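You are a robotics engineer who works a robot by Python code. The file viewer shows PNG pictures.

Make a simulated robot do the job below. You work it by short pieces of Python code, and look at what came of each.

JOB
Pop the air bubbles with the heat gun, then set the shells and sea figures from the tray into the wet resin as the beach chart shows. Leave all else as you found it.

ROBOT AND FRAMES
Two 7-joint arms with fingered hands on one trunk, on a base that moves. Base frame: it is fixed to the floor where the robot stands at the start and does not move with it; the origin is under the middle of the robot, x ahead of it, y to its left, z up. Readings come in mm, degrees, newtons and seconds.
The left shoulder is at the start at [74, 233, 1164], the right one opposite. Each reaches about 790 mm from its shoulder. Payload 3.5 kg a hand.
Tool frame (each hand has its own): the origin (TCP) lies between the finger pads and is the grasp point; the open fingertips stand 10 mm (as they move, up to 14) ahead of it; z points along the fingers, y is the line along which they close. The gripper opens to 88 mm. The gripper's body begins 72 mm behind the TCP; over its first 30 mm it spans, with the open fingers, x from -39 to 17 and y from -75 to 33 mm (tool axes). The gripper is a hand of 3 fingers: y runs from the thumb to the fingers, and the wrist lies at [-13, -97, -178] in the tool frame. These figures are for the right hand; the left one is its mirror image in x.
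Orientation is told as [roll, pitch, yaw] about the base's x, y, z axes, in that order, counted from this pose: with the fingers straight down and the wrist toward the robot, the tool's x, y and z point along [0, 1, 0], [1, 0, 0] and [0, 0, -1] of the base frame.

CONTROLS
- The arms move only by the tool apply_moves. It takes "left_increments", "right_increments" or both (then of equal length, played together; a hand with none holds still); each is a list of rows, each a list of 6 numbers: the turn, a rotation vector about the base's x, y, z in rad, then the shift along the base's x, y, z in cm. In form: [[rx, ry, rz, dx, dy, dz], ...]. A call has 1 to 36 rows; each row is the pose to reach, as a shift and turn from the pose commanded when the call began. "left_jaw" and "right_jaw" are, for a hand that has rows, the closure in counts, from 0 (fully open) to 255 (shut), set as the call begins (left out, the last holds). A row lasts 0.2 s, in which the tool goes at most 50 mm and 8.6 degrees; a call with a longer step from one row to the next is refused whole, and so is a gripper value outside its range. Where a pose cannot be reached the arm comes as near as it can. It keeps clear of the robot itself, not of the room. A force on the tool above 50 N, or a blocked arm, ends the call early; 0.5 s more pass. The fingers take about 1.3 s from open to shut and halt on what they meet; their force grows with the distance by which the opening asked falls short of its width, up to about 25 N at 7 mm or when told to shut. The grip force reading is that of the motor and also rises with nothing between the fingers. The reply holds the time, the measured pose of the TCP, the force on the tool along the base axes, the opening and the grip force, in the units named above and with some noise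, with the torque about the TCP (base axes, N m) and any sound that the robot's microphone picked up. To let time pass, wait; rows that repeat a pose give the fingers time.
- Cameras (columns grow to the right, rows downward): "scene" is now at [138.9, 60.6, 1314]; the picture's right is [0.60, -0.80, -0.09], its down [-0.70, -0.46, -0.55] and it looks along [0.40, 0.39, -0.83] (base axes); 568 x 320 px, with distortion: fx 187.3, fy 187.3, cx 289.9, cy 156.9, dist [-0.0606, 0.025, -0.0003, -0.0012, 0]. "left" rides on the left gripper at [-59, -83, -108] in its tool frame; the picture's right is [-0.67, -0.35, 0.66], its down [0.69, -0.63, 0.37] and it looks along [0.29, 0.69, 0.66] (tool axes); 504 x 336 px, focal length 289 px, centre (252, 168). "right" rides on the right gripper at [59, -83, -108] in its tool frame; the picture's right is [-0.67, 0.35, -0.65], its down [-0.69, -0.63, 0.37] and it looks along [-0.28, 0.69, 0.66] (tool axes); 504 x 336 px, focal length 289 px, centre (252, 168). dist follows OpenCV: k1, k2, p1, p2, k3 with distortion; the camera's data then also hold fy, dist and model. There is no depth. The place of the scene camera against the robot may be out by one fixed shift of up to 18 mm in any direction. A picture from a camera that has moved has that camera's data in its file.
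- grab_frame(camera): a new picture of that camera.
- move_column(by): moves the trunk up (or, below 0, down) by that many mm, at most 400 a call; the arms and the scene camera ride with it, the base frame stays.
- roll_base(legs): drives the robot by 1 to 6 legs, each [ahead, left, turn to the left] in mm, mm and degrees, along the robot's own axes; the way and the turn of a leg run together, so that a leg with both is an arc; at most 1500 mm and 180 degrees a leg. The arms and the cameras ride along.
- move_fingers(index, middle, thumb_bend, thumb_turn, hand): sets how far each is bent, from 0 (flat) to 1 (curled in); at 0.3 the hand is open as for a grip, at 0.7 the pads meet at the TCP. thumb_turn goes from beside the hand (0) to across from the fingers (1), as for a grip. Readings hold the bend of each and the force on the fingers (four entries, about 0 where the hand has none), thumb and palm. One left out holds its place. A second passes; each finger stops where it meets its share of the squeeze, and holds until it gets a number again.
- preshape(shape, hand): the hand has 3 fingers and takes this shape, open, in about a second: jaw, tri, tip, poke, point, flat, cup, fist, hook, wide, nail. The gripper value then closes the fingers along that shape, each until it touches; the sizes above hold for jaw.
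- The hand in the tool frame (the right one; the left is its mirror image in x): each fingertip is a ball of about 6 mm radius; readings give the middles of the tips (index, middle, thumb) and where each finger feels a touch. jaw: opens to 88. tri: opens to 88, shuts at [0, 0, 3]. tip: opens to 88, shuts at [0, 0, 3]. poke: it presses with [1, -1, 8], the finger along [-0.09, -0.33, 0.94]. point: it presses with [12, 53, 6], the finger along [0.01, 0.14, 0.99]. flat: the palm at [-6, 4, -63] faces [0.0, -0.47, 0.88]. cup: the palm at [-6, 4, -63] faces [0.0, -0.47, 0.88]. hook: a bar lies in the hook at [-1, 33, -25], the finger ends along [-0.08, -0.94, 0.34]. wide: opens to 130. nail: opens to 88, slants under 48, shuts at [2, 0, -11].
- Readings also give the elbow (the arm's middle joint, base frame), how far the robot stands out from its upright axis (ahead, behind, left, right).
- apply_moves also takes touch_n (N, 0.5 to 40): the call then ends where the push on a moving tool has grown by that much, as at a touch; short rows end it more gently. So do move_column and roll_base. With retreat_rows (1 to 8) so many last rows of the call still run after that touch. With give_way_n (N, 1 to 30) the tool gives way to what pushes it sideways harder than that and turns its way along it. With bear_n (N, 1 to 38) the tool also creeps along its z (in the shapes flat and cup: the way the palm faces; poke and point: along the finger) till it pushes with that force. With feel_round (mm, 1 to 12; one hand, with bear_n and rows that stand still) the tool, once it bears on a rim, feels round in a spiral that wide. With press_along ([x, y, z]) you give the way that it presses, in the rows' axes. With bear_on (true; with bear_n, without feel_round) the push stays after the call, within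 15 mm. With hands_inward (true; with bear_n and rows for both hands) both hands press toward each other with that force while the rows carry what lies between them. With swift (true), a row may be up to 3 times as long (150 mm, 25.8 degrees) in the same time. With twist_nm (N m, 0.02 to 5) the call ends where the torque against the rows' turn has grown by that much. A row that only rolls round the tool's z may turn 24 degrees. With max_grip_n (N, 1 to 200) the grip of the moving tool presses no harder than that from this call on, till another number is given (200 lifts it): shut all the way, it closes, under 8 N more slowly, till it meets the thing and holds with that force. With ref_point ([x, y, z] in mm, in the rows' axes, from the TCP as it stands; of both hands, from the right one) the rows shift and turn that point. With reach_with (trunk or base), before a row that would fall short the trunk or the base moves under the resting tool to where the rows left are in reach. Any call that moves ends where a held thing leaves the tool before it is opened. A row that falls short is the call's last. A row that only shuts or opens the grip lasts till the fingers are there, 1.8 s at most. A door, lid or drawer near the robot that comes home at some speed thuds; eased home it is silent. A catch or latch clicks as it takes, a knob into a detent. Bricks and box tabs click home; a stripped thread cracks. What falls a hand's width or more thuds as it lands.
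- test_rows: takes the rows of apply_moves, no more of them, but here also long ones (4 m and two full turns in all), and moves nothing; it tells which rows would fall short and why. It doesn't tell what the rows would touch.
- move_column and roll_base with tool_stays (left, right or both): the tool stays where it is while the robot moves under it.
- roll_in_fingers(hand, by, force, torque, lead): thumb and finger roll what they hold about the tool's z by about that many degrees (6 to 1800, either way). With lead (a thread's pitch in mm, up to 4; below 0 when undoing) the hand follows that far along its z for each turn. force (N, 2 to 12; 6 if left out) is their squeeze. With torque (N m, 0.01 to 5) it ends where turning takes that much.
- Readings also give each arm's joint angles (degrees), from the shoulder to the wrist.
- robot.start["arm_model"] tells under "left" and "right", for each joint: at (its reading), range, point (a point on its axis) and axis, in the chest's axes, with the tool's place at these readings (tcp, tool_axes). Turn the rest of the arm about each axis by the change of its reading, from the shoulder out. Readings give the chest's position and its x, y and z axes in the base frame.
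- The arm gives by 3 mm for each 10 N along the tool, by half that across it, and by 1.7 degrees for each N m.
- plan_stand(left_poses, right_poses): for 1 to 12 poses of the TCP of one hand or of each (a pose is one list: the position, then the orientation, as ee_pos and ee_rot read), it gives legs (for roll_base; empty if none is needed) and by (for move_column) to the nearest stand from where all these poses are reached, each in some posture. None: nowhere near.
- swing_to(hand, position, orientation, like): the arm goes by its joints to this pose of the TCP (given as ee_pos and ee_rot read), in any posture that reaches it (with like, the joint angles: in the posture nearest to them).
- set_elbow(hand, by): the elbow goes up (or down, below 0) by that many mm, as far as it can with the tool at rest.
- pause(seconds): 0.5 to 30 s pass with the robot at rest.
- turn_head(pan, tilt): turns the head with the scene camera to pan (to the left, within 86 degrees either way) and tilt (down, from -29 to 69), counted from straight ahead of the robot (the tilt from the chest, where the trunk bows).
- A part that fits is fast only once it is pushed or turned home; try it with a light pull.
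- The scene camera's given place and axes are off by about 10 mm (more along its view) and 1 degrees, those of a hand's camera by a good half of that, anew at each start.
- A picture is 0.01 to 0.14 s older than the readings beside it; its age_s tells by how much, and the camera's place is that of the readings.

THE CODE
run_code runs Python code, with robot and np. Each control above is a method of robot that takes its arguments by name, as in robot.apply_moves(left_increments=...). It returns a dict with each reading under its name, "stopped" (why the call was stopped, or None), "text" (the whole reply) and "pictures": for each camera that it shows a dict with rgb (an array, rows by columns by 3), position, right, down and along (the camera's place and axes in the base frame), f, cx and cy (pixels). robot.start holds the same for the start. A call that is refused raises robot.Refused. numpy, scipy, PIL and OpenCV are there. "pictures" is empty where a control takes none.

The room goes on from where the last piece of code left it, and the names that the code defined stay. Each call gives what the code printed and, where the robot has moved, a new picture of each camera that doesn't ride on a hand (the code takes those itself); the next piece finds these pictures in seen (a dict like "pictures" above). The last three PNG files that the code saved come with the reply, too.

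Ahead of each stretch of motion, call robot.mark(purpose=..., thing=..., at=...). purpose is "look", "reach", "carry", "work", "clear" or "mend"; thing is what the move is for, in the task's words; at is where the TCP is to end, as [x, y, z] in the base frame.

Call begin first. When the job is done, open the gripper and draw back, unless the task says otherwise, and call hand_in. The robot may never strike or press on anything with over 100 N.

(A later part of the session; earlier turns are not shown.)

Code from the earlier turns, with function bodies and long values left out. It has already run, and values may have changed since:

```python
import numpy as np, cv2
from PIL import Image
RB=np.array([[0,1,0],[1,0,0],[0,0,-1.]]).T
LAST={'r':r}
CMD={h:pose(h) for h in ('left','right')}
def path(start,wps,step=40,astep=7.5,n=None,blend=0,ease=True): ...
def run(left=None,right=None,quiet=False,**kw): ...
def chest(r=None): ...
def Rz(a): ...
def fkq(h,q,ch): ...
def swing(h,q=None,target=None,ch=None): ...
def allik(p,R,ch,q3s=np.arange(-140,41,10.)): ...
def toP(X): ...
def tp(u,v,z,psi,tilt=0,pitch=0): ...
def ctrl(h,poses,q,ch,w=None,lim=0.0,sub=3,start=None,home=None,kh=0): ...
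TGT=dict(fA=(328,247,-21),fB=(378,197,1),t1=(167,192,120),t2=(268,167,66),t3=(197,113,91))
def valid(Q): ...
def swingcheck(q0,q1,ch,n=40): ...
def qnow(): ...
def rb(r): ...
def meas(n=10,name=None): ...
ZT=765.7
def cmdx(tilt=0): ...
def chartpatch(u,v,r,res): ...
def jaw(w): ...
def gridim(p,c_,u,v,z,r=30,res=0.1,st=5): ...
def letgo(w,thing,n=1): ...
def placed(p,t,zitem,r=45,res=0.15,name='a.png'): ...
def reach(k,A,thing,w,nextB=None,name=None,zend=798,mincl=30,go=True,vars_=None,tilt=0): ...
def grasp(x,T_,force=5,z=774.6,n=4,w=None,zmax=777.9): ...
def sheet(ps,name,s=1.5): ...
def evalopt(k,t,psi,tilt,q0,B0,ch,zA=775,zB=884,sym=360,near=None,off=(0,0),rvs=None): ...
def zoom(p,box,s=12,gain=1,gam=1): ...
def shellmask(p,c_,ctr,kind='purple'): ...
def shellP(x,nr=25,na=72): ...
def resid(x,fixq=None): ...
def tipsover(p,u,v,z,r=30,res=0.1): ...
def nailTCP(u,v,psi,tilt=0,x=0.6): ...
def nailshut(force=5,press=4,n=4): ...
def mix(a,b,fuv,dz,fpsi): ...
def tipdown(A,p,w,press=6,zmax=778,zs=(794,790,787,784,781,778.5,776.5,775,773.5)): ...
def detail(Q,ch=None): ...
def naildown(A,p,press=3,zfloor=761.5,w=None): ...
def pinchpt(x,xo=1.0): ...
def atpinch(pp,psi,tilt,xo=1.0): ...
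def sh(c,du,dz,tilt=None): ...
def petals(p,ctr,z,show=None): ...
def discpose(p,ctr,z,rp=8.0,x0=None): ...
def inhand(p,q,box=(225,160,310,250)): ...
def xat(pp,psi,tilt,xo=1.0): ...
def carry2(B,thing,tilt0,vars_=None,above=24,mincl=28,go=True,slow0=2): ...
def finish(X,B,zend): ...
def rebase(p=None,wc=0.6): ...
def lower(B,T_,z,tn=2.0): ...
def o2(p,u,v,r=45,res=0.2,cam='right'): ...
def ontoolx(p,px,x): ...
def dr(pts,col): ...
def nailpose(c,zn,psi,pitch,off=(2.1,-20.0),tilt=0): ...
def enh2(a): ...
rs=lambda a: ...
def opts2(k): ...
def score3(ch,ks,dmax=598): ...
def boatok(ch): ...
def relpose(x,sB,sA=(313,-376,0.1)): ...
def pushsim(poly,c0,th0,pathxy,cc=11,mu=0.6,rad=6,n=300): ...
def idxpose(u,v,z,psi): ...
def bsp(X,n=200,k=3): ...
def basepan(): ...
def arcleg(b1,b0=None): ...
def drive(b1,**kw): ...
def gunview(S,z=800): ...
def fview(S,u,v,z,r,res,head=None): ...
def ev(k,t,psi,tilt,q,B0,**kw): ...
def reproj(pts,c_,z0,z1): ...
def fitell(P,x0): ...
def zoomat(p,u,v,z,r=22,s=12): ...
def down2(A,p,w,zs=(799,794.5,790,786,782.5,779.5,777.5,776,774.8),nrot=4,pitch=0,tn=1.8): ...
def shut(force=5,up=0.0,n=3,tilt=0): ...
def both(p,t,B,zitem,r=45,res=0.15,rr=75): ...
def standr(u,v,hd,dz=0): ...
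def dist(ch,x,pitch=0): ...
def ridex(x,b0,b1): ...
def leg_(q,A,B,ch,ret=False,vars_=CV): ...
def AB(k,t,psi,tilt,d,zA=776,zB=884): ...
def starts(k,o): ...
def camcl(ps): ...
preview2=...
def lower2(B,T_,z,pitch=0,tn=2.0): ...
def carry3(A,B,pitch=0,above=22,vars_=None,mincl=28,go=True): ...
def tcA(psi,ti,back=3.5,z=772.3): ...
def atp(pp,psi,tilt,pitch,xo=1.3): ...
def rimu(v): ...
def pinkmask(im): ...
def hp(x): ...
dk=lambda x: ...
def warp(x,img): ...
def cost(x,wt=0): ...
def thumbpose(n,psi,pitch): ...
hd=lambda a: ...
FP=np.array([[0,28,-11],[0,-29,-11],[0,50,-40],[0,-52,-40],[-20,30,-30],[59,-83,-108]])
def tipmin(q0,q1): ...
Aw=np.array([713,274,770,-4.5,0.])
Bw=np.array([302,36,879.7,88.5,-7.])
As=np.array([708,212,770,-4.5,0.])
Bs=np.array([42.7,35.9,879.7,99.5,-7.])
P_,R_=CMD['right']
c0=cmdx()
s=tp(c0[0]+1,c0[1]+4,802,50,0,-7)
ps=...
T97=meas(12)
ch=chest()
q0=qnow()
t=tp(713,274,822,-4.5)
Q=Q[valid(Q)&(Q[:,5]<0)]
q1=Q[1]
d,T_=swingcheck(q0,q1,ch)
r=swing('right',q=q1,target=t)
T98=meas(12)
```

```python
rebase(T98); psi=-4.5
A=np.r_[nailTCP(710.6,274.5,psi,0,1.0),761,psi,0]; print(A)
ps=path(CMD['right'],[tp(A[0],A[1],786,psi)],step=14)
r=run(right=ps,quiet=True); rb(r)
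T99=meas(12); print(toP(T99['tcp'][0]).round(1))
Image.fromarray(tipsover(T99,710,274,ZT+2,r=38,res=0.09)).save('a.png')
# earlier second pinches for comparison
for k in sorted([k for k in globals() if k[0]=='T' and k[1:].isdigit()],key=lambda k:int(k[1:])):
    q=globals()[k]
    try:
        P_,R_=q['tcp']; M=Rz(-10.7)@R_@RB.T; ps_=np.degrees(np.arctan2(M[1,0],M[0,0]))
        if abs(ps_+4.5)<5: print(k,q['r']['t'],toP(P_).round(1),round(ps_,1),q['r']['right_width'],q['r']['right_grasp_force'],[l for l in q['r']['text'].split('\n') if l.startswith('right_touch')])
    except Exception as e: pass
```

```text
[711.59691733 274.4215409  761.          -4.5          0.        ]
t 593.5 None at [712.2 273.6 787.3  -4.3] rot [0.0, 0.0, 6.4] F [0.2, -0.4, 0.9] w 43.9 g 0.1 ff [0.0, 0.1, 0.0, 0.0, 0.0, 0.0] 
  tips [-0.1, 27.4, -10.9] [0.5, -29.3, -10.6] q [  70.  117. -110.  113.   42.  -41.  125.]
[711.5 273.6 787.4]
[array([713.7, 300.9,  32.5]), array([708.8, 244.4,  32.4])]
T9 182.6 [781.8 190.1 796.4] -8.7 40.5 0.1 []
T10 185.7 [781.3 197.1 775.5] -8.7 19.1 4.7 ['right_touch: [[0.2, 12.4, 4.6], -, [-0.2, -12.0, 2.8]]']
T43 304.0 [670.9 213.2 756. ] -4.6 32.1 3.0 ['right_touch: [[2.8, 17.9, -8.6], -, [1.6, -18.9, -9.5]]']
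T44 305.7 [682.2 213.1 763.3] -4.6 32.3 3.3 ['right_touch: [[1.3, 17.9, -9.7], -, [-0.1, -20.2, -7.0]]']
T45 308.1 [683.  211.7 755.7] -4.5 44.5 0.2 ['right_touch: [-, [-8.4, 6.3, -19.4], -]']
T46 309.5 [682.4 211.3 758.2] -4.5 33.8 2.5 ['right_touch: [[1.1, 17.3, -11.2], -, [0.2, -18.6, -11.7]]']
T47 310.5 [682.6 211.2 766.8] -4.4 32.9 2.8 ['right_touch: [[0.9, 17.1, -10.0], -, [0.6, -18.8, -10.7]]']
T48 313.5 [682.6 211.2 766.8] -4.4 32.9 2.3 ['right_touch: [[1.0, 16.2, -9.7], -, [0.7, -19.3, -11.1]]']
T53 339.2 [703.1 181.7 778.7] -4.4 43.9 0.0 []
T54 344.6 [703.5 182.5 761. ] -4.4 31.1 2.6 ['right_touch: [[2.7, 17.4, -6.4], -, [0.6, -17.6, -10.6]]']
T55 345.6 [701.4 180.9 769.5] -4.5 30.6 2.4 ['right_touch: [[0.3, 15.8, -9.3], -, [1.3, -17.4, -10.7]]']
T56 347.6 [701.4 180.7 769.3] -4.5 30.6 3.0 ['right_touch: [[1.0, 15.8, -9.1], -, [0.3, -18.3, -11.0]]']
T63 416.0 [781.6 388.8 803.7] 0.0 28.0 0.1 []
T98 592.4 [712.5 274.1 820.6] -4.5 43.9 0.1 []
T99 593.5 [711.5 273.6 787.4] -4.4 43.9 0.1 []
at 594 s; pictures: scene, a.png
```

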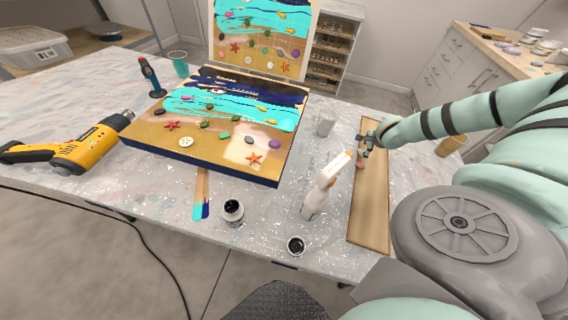

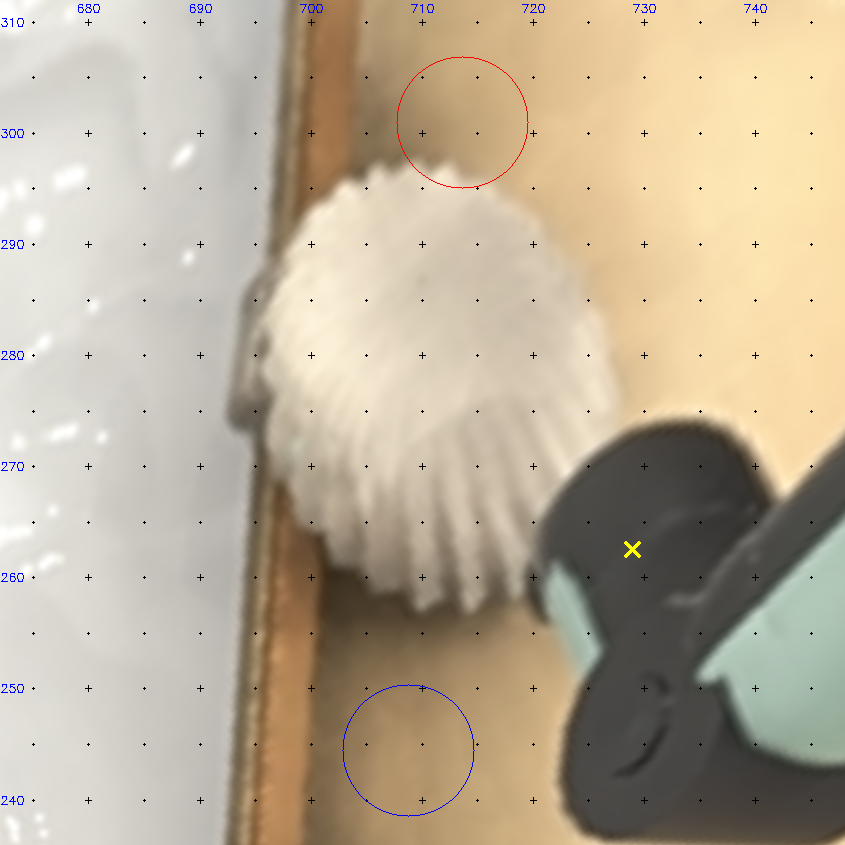

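```python
A=np.array([712.3,275.5,761,-4.5,0])
ok=naildown(A,T99,press=2.5)
p=meas(6); im=tipsover(p,710,274,ZT+2,r=38,res=0.11); print(toP(p['tcp'][0]).round(1))
if ok:
    T100=nailshut(2.5,2.5,n=5); im=np.hstack([im,tipsover(T100,710,274,ZT+2,r=38,res=0.11)])
Image.fromarray(im).save('a.png')
```

```text
resync right
t 595.9 stopped in row 10 (right hand): the force on the tool changed by as much as was asked; the commanded pose now lies on the row's line, as far along as the tool got at [712.9 275.3 761.6  -4.3] rot [0.0, 0.1, 6.4] F [-0.5, 0.2, 1.4] w 44.0 g 0.0 ff [0.1, 0.0, 0.0, 0.1, 0.9, 0.0] 
  tips [-0.1, 27.4, -10.9] [0.5, -29.3, -10.6] q [  68.  113. -112.  110.   36.  -40.  132.]
  >> right_touch: [-, -, [-3.5, -26.1, -3.7]]
t 596.7 None at [712.5 275.5 761.5  -4.3] rot [-0.1, 0.0, 6.4] F [0.3, -1.1, 2.4] w 44.0 g 0.1 ff [0.2, 0.0, 0.0, 0.0, 2.5, 0.0] 
  tips [-0.1, 27.4, -10.9] [0.5, -29.3, -10.6] q [  68.  112. -112.  110.   36.  -40.  132.]
  >> right_touch: [-, -, [-3.1, -25.0, -3.5]]
[array([714.8, 302.9,   6.2]), array([709.8, 246.4,   6. ])]
[712.6 275.5 761. ]
t 598.0 None at [711.6 275.  760.6  -4.3] rot [0.0, 0.0, 6.4] F [-0.1, -0.6, 2.6] w 31.3 g 2.4 ff [4.4, 0.0, 0.0, 0.1, 2.5, 0.0] 
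  tips [0.4, 20.3, -10.5] [0.9, -23.4, -12.5] q [  68.  112. -112.  110.   35.  -40.  133.]
  >> right_touch: [[2.7, 16.9, -8.0], -, [1.1, -17.0, -10.3]]
['right_mean force: [0.57, -0.2, 1.98]', 'right_bend: [0.68, 0.95, 0.44, 1.0]']
[711.5 275.6 760. ]
[array([712.6, 295.9,   4.8]), array([708.7, 252.3,   6.9])]
at 598 s; pictures: scene, a.png
```

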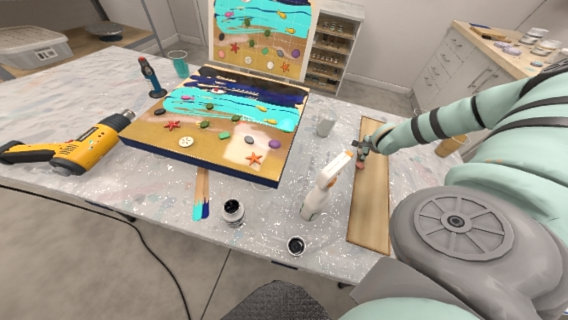

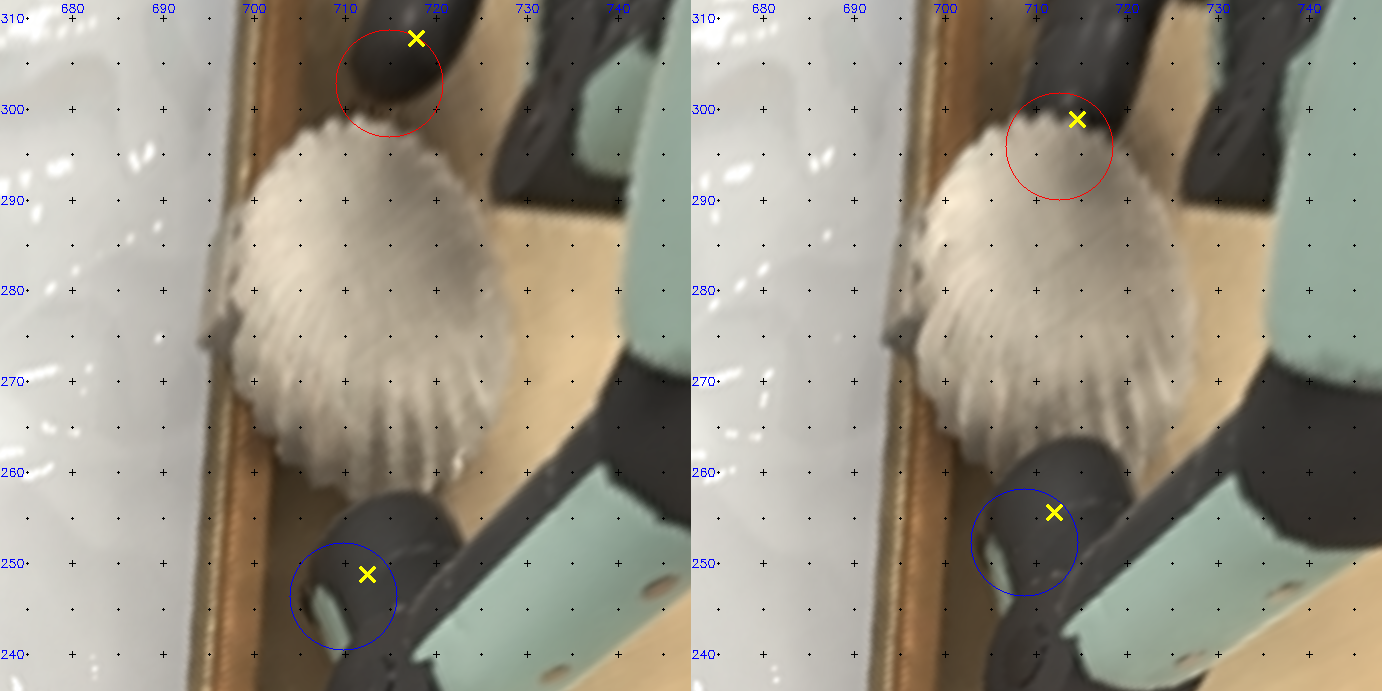

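```python
rebase(T100); P_,R_=CMD['right']
robot.mark(purpose='carry',thing='white shell',at=np.round(tp(302,36,869,88.5)[0]).tolist())
r=run(right=[(P_+[0,0,d],R_) for d in (1.5,4,7,9.5)],quiet=True); rb(r)
T101=meas(8); print(toP(T101['tcp'][0]).round(1))
r=robot.pause(seconds=1.0); LAST['r']=r; rb(r)
T102=meas(10)
Image.fromarray(inhand(T101,T102)).save('b.png')
Image.fromarray(inhand(T100,T102)).save('c.png')
Image.fromarray(tipsover(T102,710,274,toP(T102['tcp'][0])[2]+9,r=38,res=0.1)).save('a.png')
```

```text
t 599.4 None at [711.7 275.4 769.9  -4.3] rot [0.0, 0.0, 6.4] F [1.1, -0.5, 0.5] w 30.8 g 2.7 ff [2.2, 0.1, 0.1, 0.0, 2.0, 0.0] 
  tips [0.4, 20.3, -10.5] [0.9, -23.4, -12.5] q [  68.  114. -111.  111.   38.  -40.  130.]
  >> right_touch: [[0.4, 16.1, -9.4], -, [1.5, -17.9, -9.7]]
[710.4 274.2 768.7]
t 600.4 None at [711.7 275.4 769.9  -4.3] rot [0.0, 0.0, 6.4] F [0.1, 0.4, -1.3] w 30.8 g 2.5 ff [2.1, 0.0, 0.0, 0.1, 2.1, 0.0] 
  tips [0.4, 20.3, -10.5] [0.9, -23.4, -12.5] q [  68.  114. -111.  111.   38.  -40.  130.]
  >> right_touch: [[0.0, 16.2, -9.4], -, [1.2, -18.1, -9.9]]
[array([711.6, 294.5,  13.4]), array([707.6, 251. ,  15.5])]
at 600 s; pictures: scene, b.png, c.png, a.png
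```

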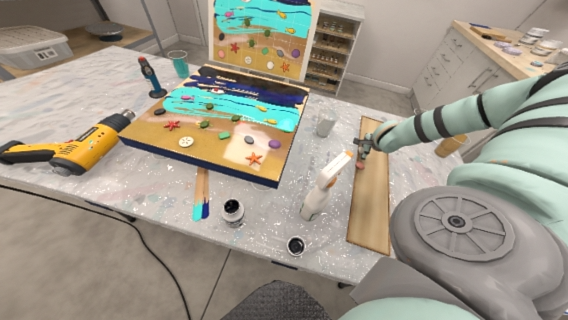

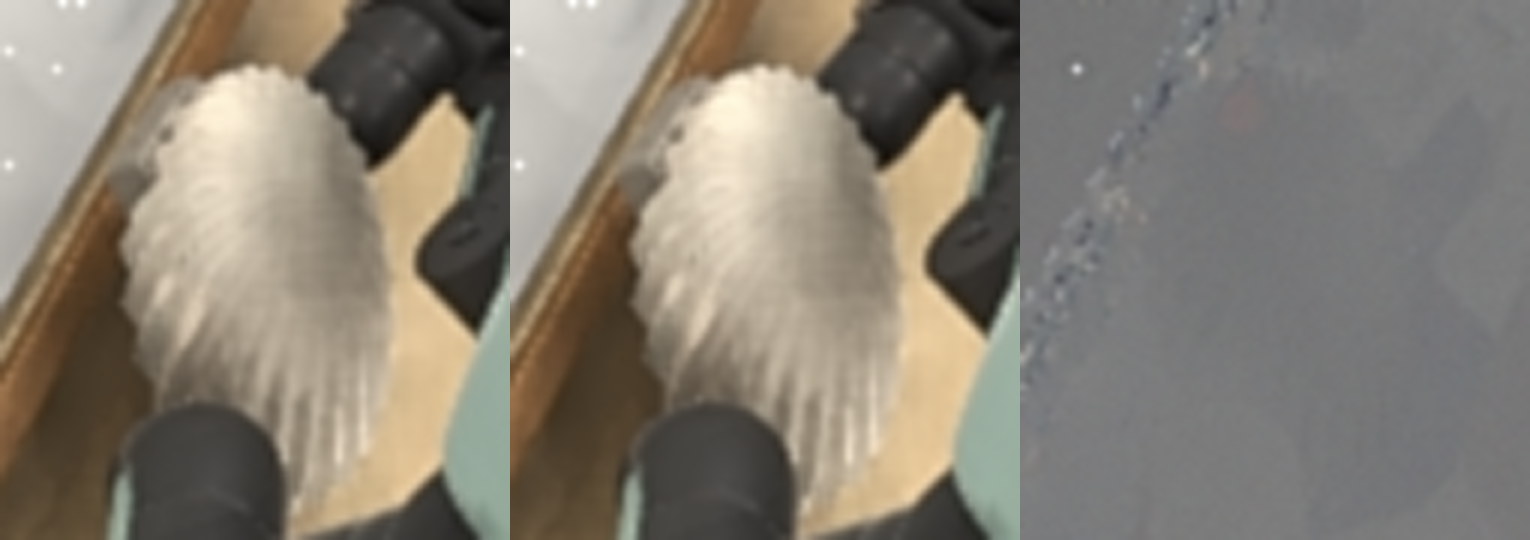

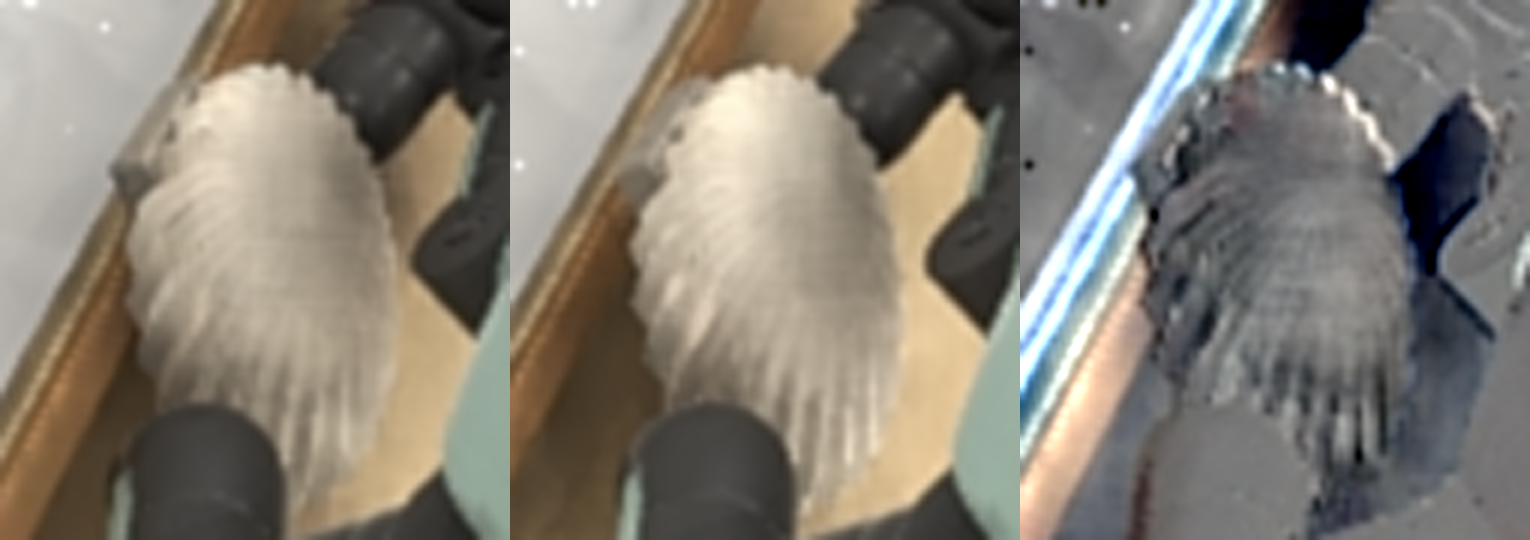

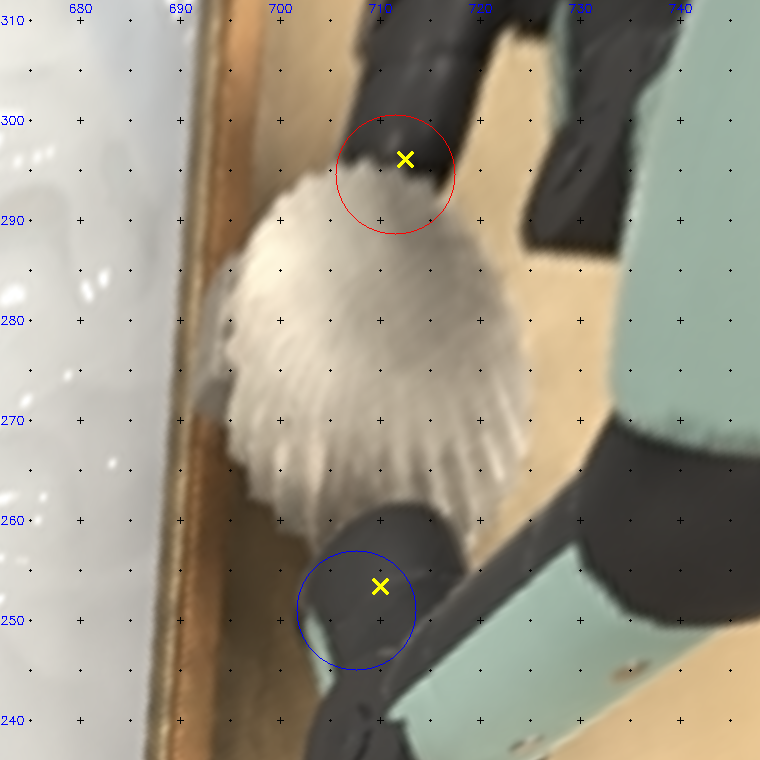

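```python
def Bfor(t,psi,tilt,loc,z=879.7):
    u,v=TGT[t][:2]; P_,R_=tp(u,v,z,psi,tilt); x=toP(P_-R_@np.array([loc[0],loc[1],-11.2])); return np.r_[x,psi,tilt]
B=Bfor('white',88.5,-7,(1.0,-1.3)); print(B, xat([302.1,36.1,879.7],88.5,-7))
preview2(T102,'white',B,B[2]+9.5,r=35,res=0.1)
Image.fromarray(np.clip(chartpatch(330,60,90,0.2),0,255).astype(np.uint8)).save('b.png')
```

```text
[300.86215718  38.49070498 868.70535245  88.5         -7.        ] [302.16171171  38.45667495 868.70535245  88.5         -7.        ]
at 600 s; pictures: a.png, b.png
```

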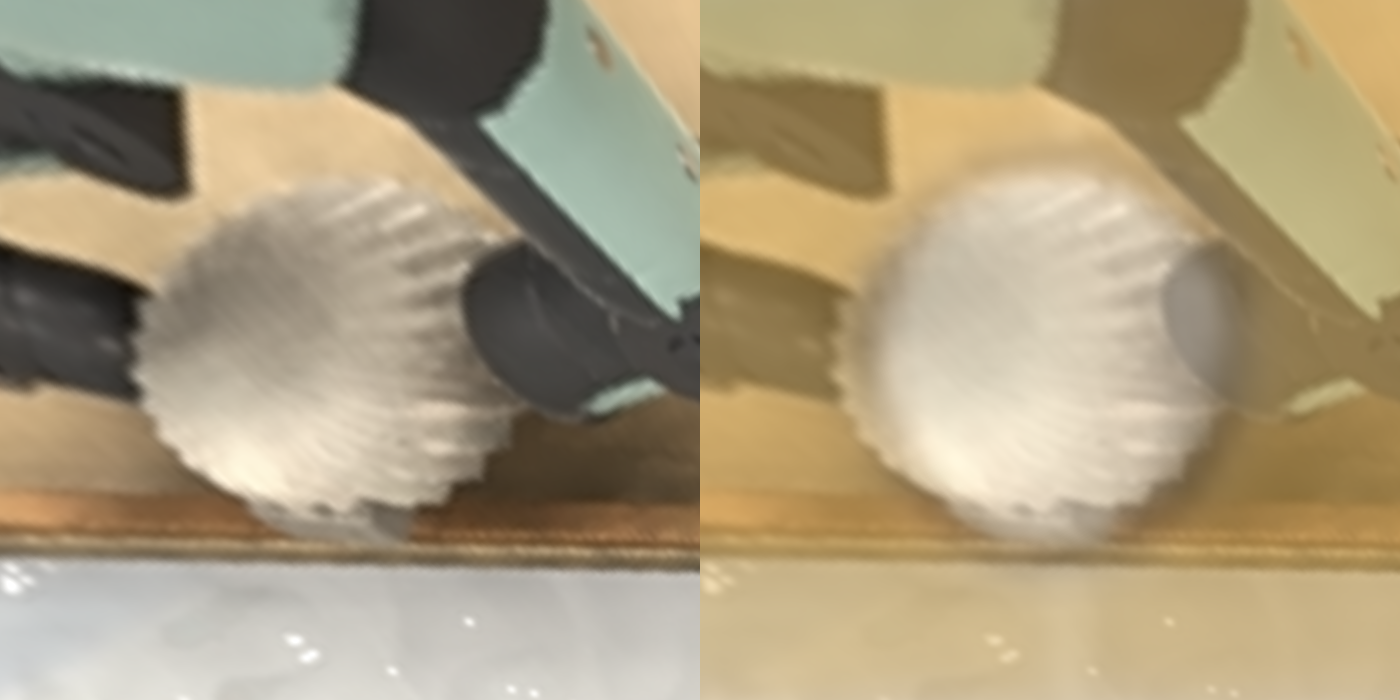

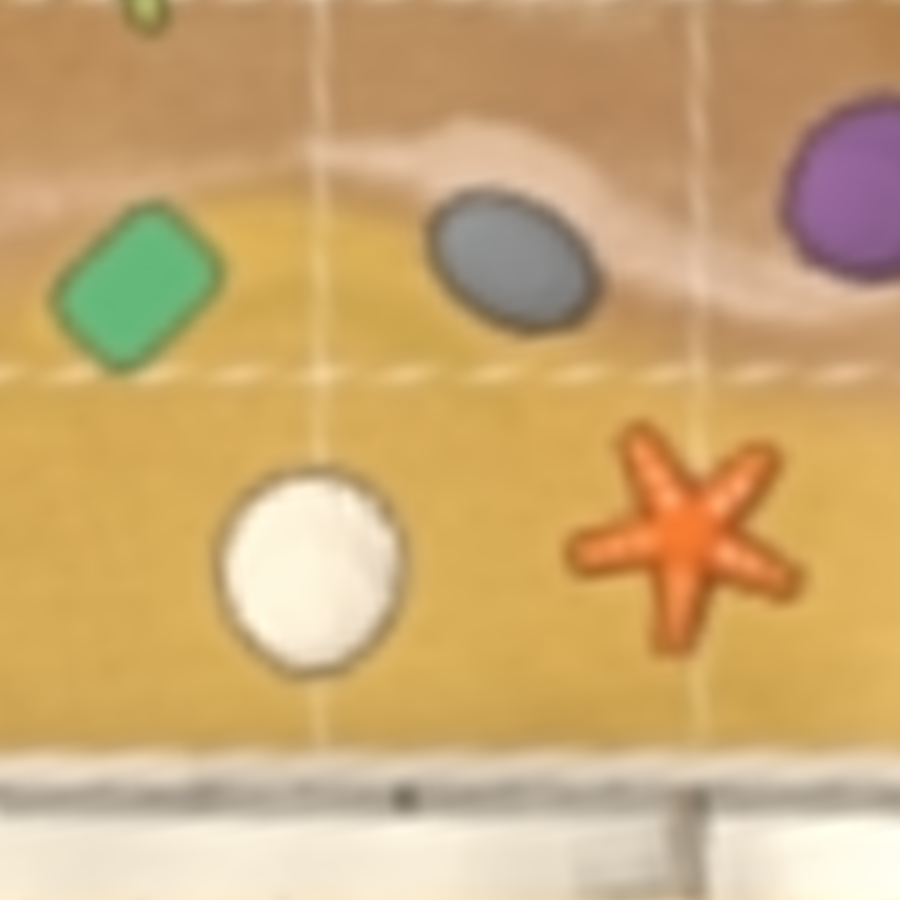

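```python
B[1]+=0.4
rebase(T102)
T103=carry2(B,'white shell',0)
if T103 is not None:
    Image.fromarray(inhand(T102,T103)).save('b.png')
    both(T103,'white',B,19.0,r=35,res=0.1)
```

```text
(250, 1030, 1) c 24 cl 45 mar 10
n 20 err 0.0 cl {'bottle': 62, 'panel': 69} mar 10 q2 dq 11 end [ 74.  73. -64. 123.  78. -67.  54.]
every row is in reach [300.9  38.9 868.7  88.5  -7. ]
t 605.0 None at [302.1  37.9 893.2  88.5] rot [-6.8, 0.0, 99.2] F [0.4, 1.0, -0.5] w 30.4 g 2.4 ff [1.6, 0.0, 0.1, 0.0, 1.7, 0.0] 
  tips [0.4, 20.3, -10.5] [0.9, -23.4, -12.5] q [ 74.  75. -64. 124.  78. -67.  55.]
  >> right_touch: [[1.7, 15.7, -9.6], -, [1.5, -18.3, -9.8]]
[302.4  38.7 891.3]
at 605 s; pictures: scene, b.png, a.png, c.png
```

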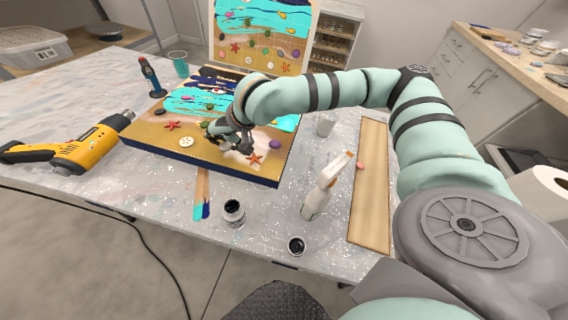

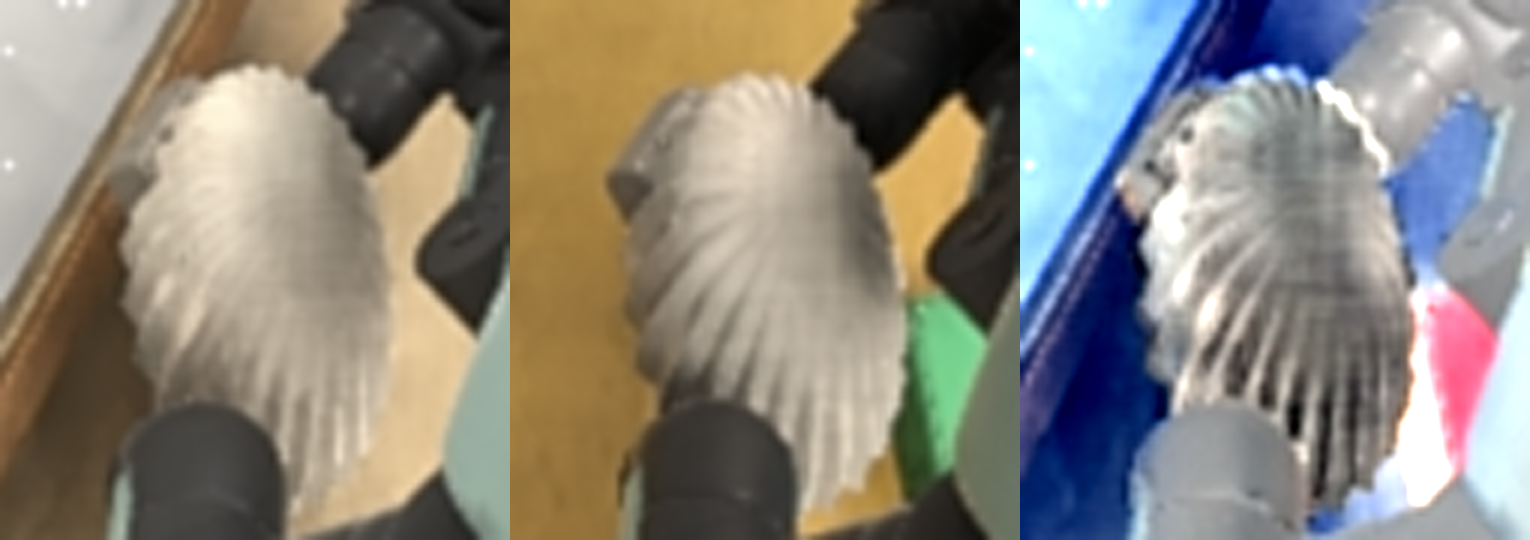

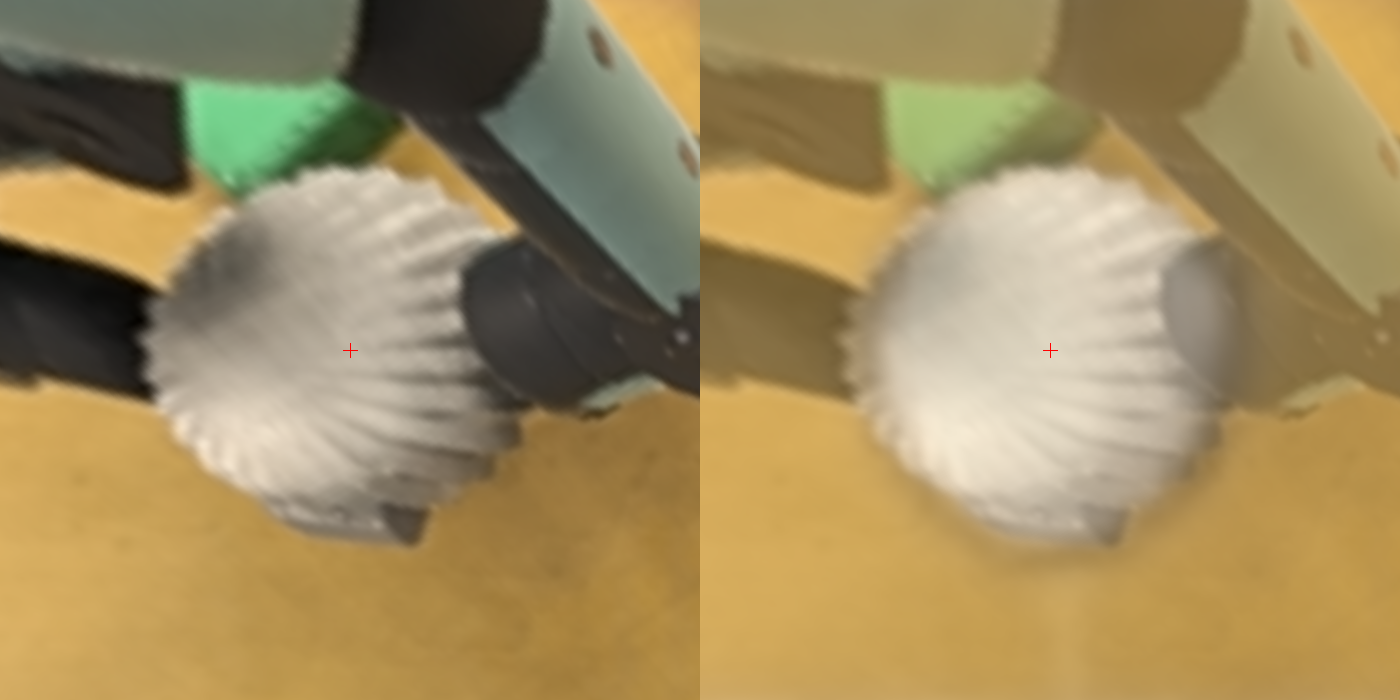

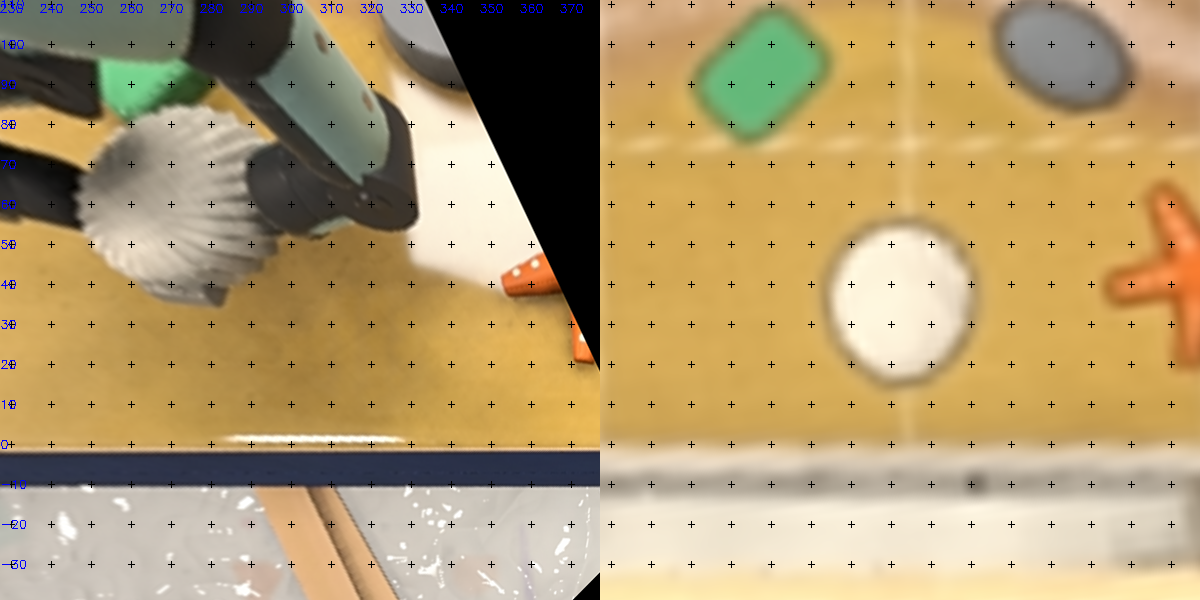

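```python
B[1]-=0.5
z=lower(B,T103,868.4)
T104=letgo(43,'white shell')
placed(T104,'white',0,r=35,res=0.1)
```

```text
t 607.1 None at [301.2  40.4 870.7  88.5] rot [-6.8, 0.0, 99.2] F [-0.6, 1.0, -0.1] w 30.4 g 2.5 ff [1.7, 0.0, 0.1, 0.0, 1.9, 0.0] 
  tips [0.4, 20.3, -10.5] [0.9, -23.4, -12.5] q [ 72.  73. -65. 123.  73. -65.  55.]
  >> right_touch: [[1.2, 16.1, -10.0], -, [0.6, -18.2, -9.2]]
z 869.9 [302.3  41.7 869.3]
t 608.3 None at [301.2  40.3 870.6  88.5] rot [-6.8, 0.0, 99.2] F [-0.4, -0.3, 0.6] w 42.1 g 0.1 ff [0.0, 0.0, 0.0, 0.1, 0.0, 0.0] 
  tips [0.8, 27.2, -10.0] [0.2, -28.0, -12.1] q [ 72.  73. -65. 123.  73. -65.  55.]
at 608 s; pictures: scene, a.png
```

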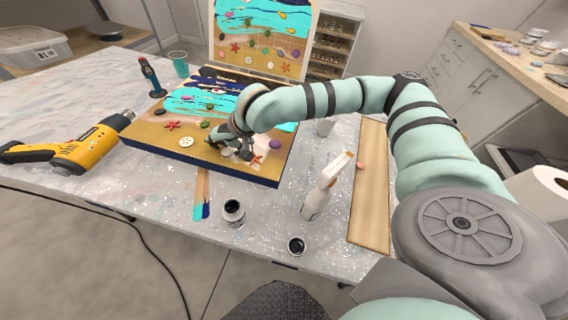

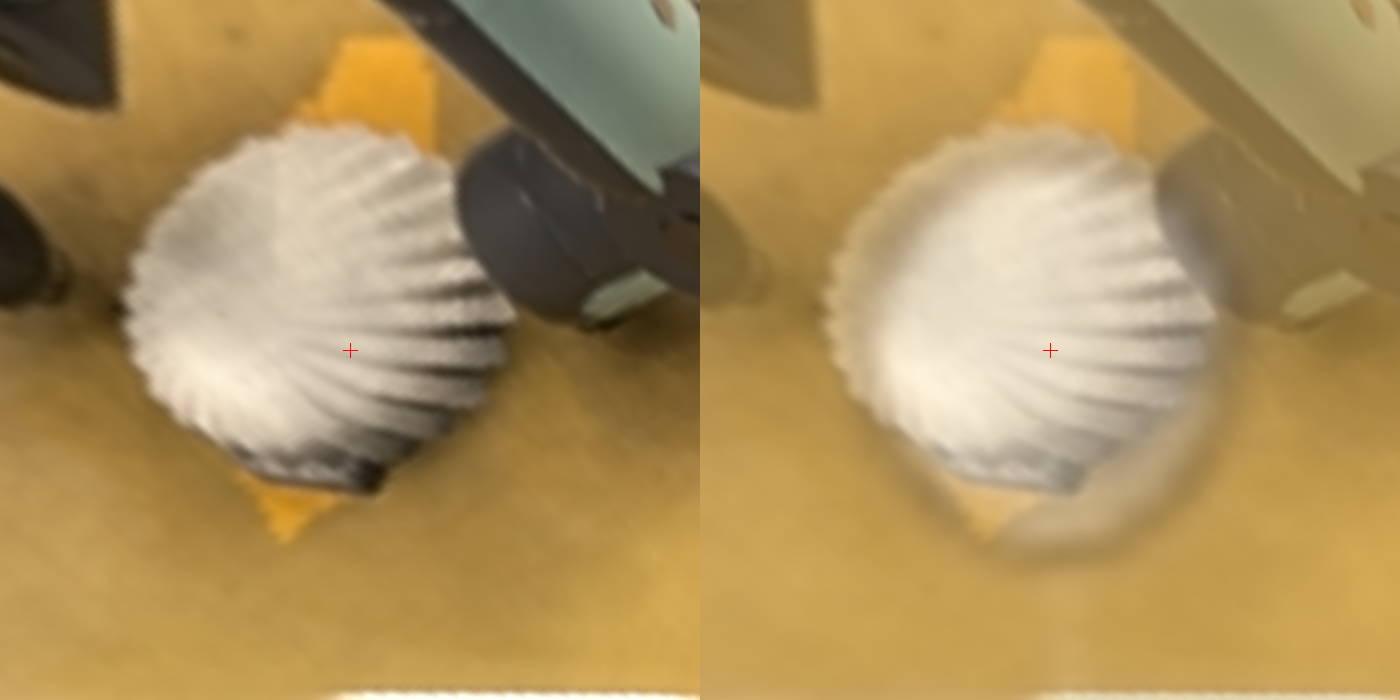

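```python
As=np.array([707.0,212,761,-4.5,0]); Bs=Bfor('scallop',100,-7,(1.0,-1.3)); print(Bs)
T105=reach('scallop',As,'pink scallop shell',45,nextB=Bs,zend=790,tilt=-7)
if T105 is not None:
    Image.fromarray(tipsover(T105,705,211,ZT+2,r=38,res=0.09)).save('a.png')
```

```text
[ 41.01037733  37.99592471 868.70535245 100.          -7.        ]
(250, 1030, 1) c 24 cl 60 mar 5 then [   39.    43. 10000.]
n 20 err 0.0 cl {'bottle': 55, 'panel': 55} mar 5 q2 dq 13 end [  74.  121. -117.  127.   35.  -51.  136.]
every row is in reach
t 612.7 None at [705.  213.7 791.   -4.4] rot [0.2, -0.3, 6.3] F [0.6, -0.1, 0.2] w 43.9 g 0.1 ff [0.1, 0.1, 0.0, 0.0, 0.1, 0.0] 
  tips [0.1, 27.5, -9.3] [0.6, -29.1, -11.0] q [  71.  122. -114.  127.   35.  -51.  137.]
[705.6 214.1 789.9]
[array([707.7, 241.5,  33.6]), array([702.8, 185.1,  35.2])]
at 613 s; pictures: scene, a.png
```

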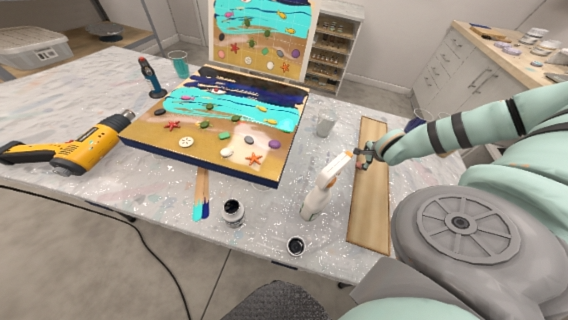

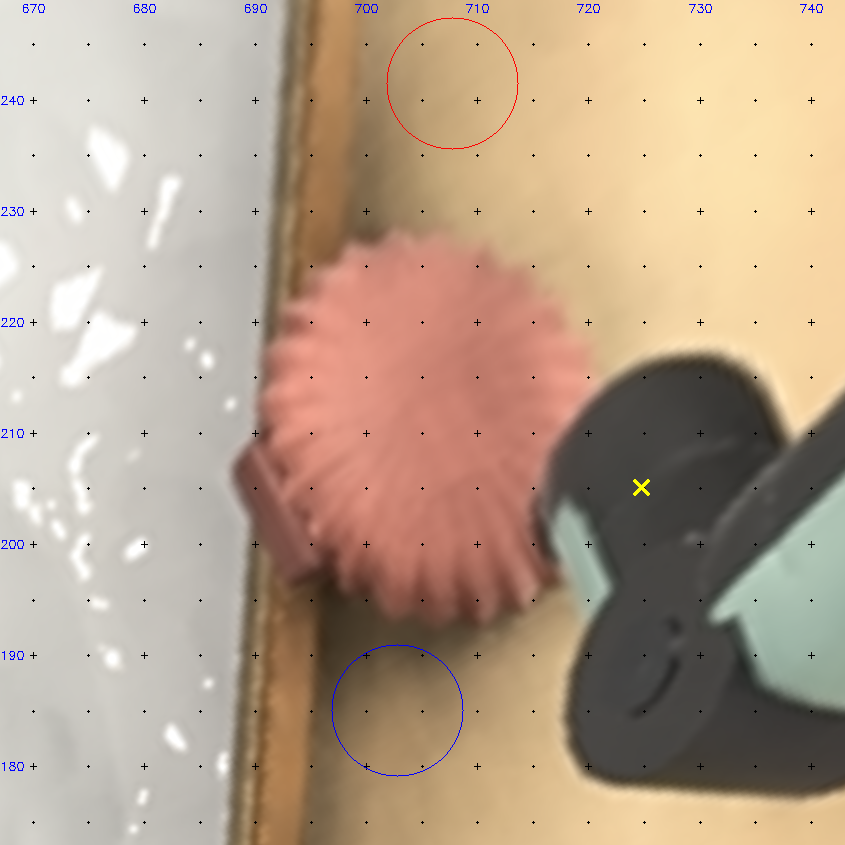

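```python
A=np.array([706.9,210.8,761,-4.5,0])
ok=naildown(A,T105,press=2.5)
p=meas(6); im=tipsover(p,705,211,ZT+2,r=38,res=0.11); print(toP(p['tcp'][0]).round(1))
if ok:
    T106=nailshut(2.5,2.5,n=5); im=np.hstack([im,tipsover(T106,705,211,ZT+2,r=38,res=0.11)])
Image.fromarray(im).save('a.png')
```

```text
resync right
t 615.3 stopped in row 11 (right hand): the force on the tool changed by as much as was asked; the commanded pose now lies on the row's line, as far along as the tool got at [708.8 210.8 761.9  -4.4] rot [0.2, -0.4, 6.3] F [0.1, 0.4, 1.2] w 44.2 g 0.1 ff [0.5, 0.1, 0.1, 0.0, 0.3, 0.0] 
  tips [0.0, 27.4, -11.8] [-0.2, -28.8, -12.1] q [  69.  116. -117.  124.   27.  -51.  146.]
  >> right_touch: [[3.3, 25.6, -3.7], -, -]
t 616.2 None at [708.5 210.8 761.7  -4.4] rot [0.1, -0.3, 6.3] F [0.2, -0.1, 3.4] w 45.1 g 0.1 ff [1.0, 0.1, 0.0, 0.0, 2.3, 0.0] 
  tips [0.5, 29.7, -11.8] [-0.2, -28.8, -12.1] q [  69.  116. -117.  124.   28.  -51.  146.]
  >> right_touch: [[4.1, 26.6, -4.2], -, [-2.6, -25.5, -4.3]]
[array([710.8, 240.1,   7. ]), array([706.9, 181.7,   7.1])]
[709.  210.5 760.8]
t 617.7 None at [708.3 210.7 761.5  -4.4] rot [0.2, -0.4, 6.3] F [-0.5, -0.2, 3.6] w 30.6 g 2.7 ff [4.3, 0.1, 0.0, 0.0, 3.6, 0.0] 
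  tips [1.6, 19.5, -10.4] [1.1, -24.0, -10.5] q [  69.  116. -117.  124.   27.  -51.  146.]
  >> right_touch: [[3.1, 16.4, -6.2], -, [1.8, -18.7, -10.0]]
['right_mean force: [0.37, -0.33, 2.22]', 'right_bend: [0.68, 0.96, 0.44, 1.0]']
[708.8 210.5 760.6]
[array([708.8, 230. ,   5.4]), array([705.9, 186.6,   5.3])]
at 618 s; pictures: scene, a.png
```

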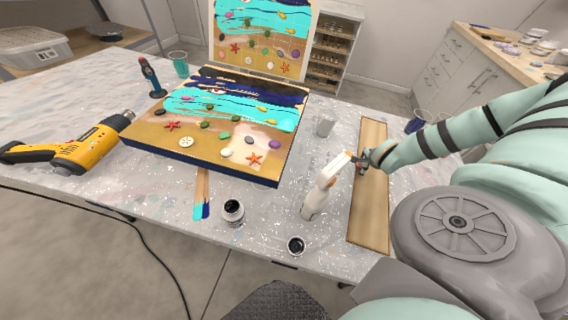

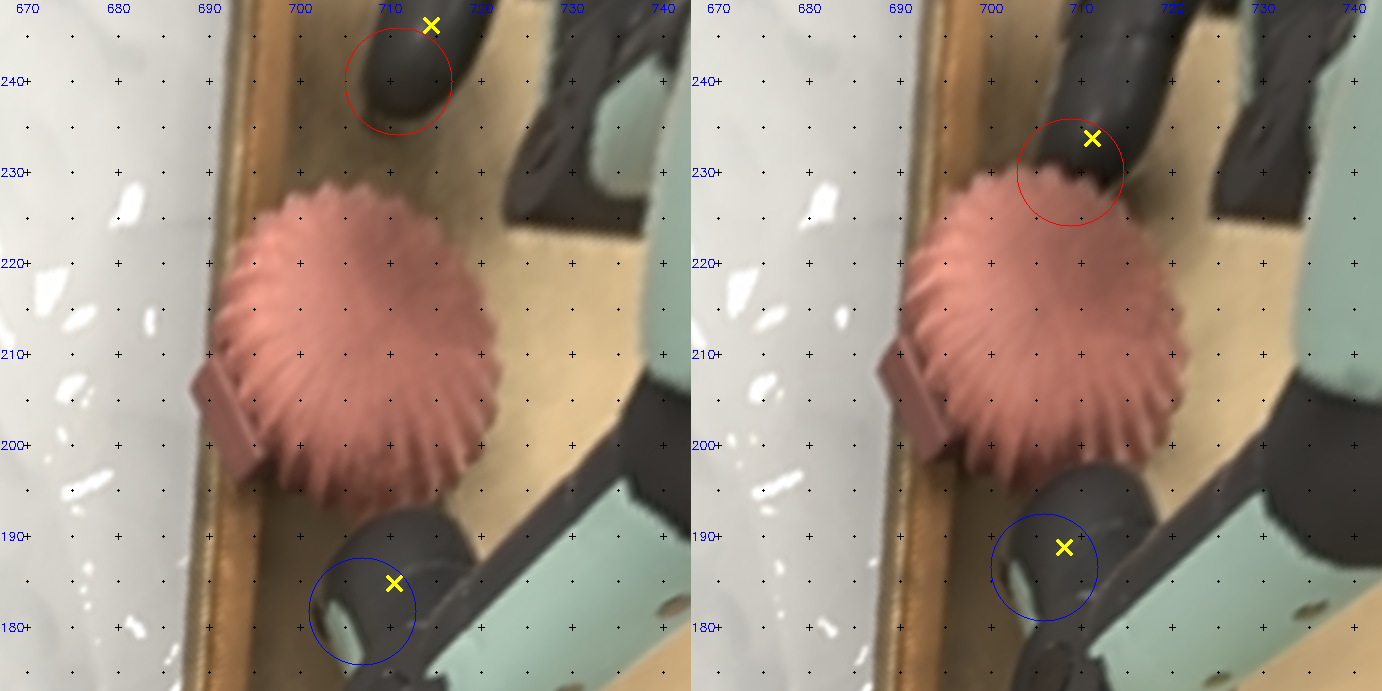

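```python
rebase(T106); P_,R_=CMD['right']
robot.mark(purpose='carry',thing='pink scallop shell',at=np.round(tp(*Bs)[0]).tolist())
r=run(right=[(P_+[0,0,d],R_) for d in (1.5,4,7,9.5)],quiet=True); rb(r)
T107=meas(8); print(toP(T107['tcp'][0]).round(1))
r=robot.pause(seconds=1.0); LAST['r']=r; rb(r)
T108=meas(10)
Image.fromarray(inhand(T107,T108)).save('b.png')
Image.fromarray(inhand(T106,T108)).save('c.png')
Image.fromarray(tipsover(T108,706,210,toP(T108['tcp'][0])[2]+9,r=38,res=0.1)).save('a.png')
```

```text
t 619.0 None at [710.5 211.7 771.   -4.4] rot [0.2, -0.3, 6.3] F [0.4, 0.3, -0.1] w 29.7 g 2.5 ff [2.4, 0.0, 0.1, 0.1, 2.2, 0.0] 
  tips [0.7, 20.9, -10.4] [1.1, -24.0, -10.5] q [  69.  118. -116.  125.   29.  -50.  143.]
  >> right_touch: [[1.2, 15.6, -7.2], -, [2.5, -19.6, -10.8]]
[708.7 211.3 768.4]
t 620.0 None at [710.6 211.8 770.8  -4.4] rot [0.2, -0.3, 6.3] F [0.5, 0.2, -1.1] w 29.7 g 2.5 ff [2.4, 0.1, 0.0, 0.0, 2.3, 0.0] 
  tips [0.7, 20.9, -10.4] [1.1, -24.0, -10.5] q [  69.  118. -116.  125.   29.  -50.  143.]
  >> right_touch: [[0.9, 16.0, -6.9], -, [2.2, -19.5, -11.0]]
[array([709.8, 232.1,  13.1]), array([705.9, 187.4,  13. ])]
at 620 s; pictures: scene, b.png, c.png, a.png
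```

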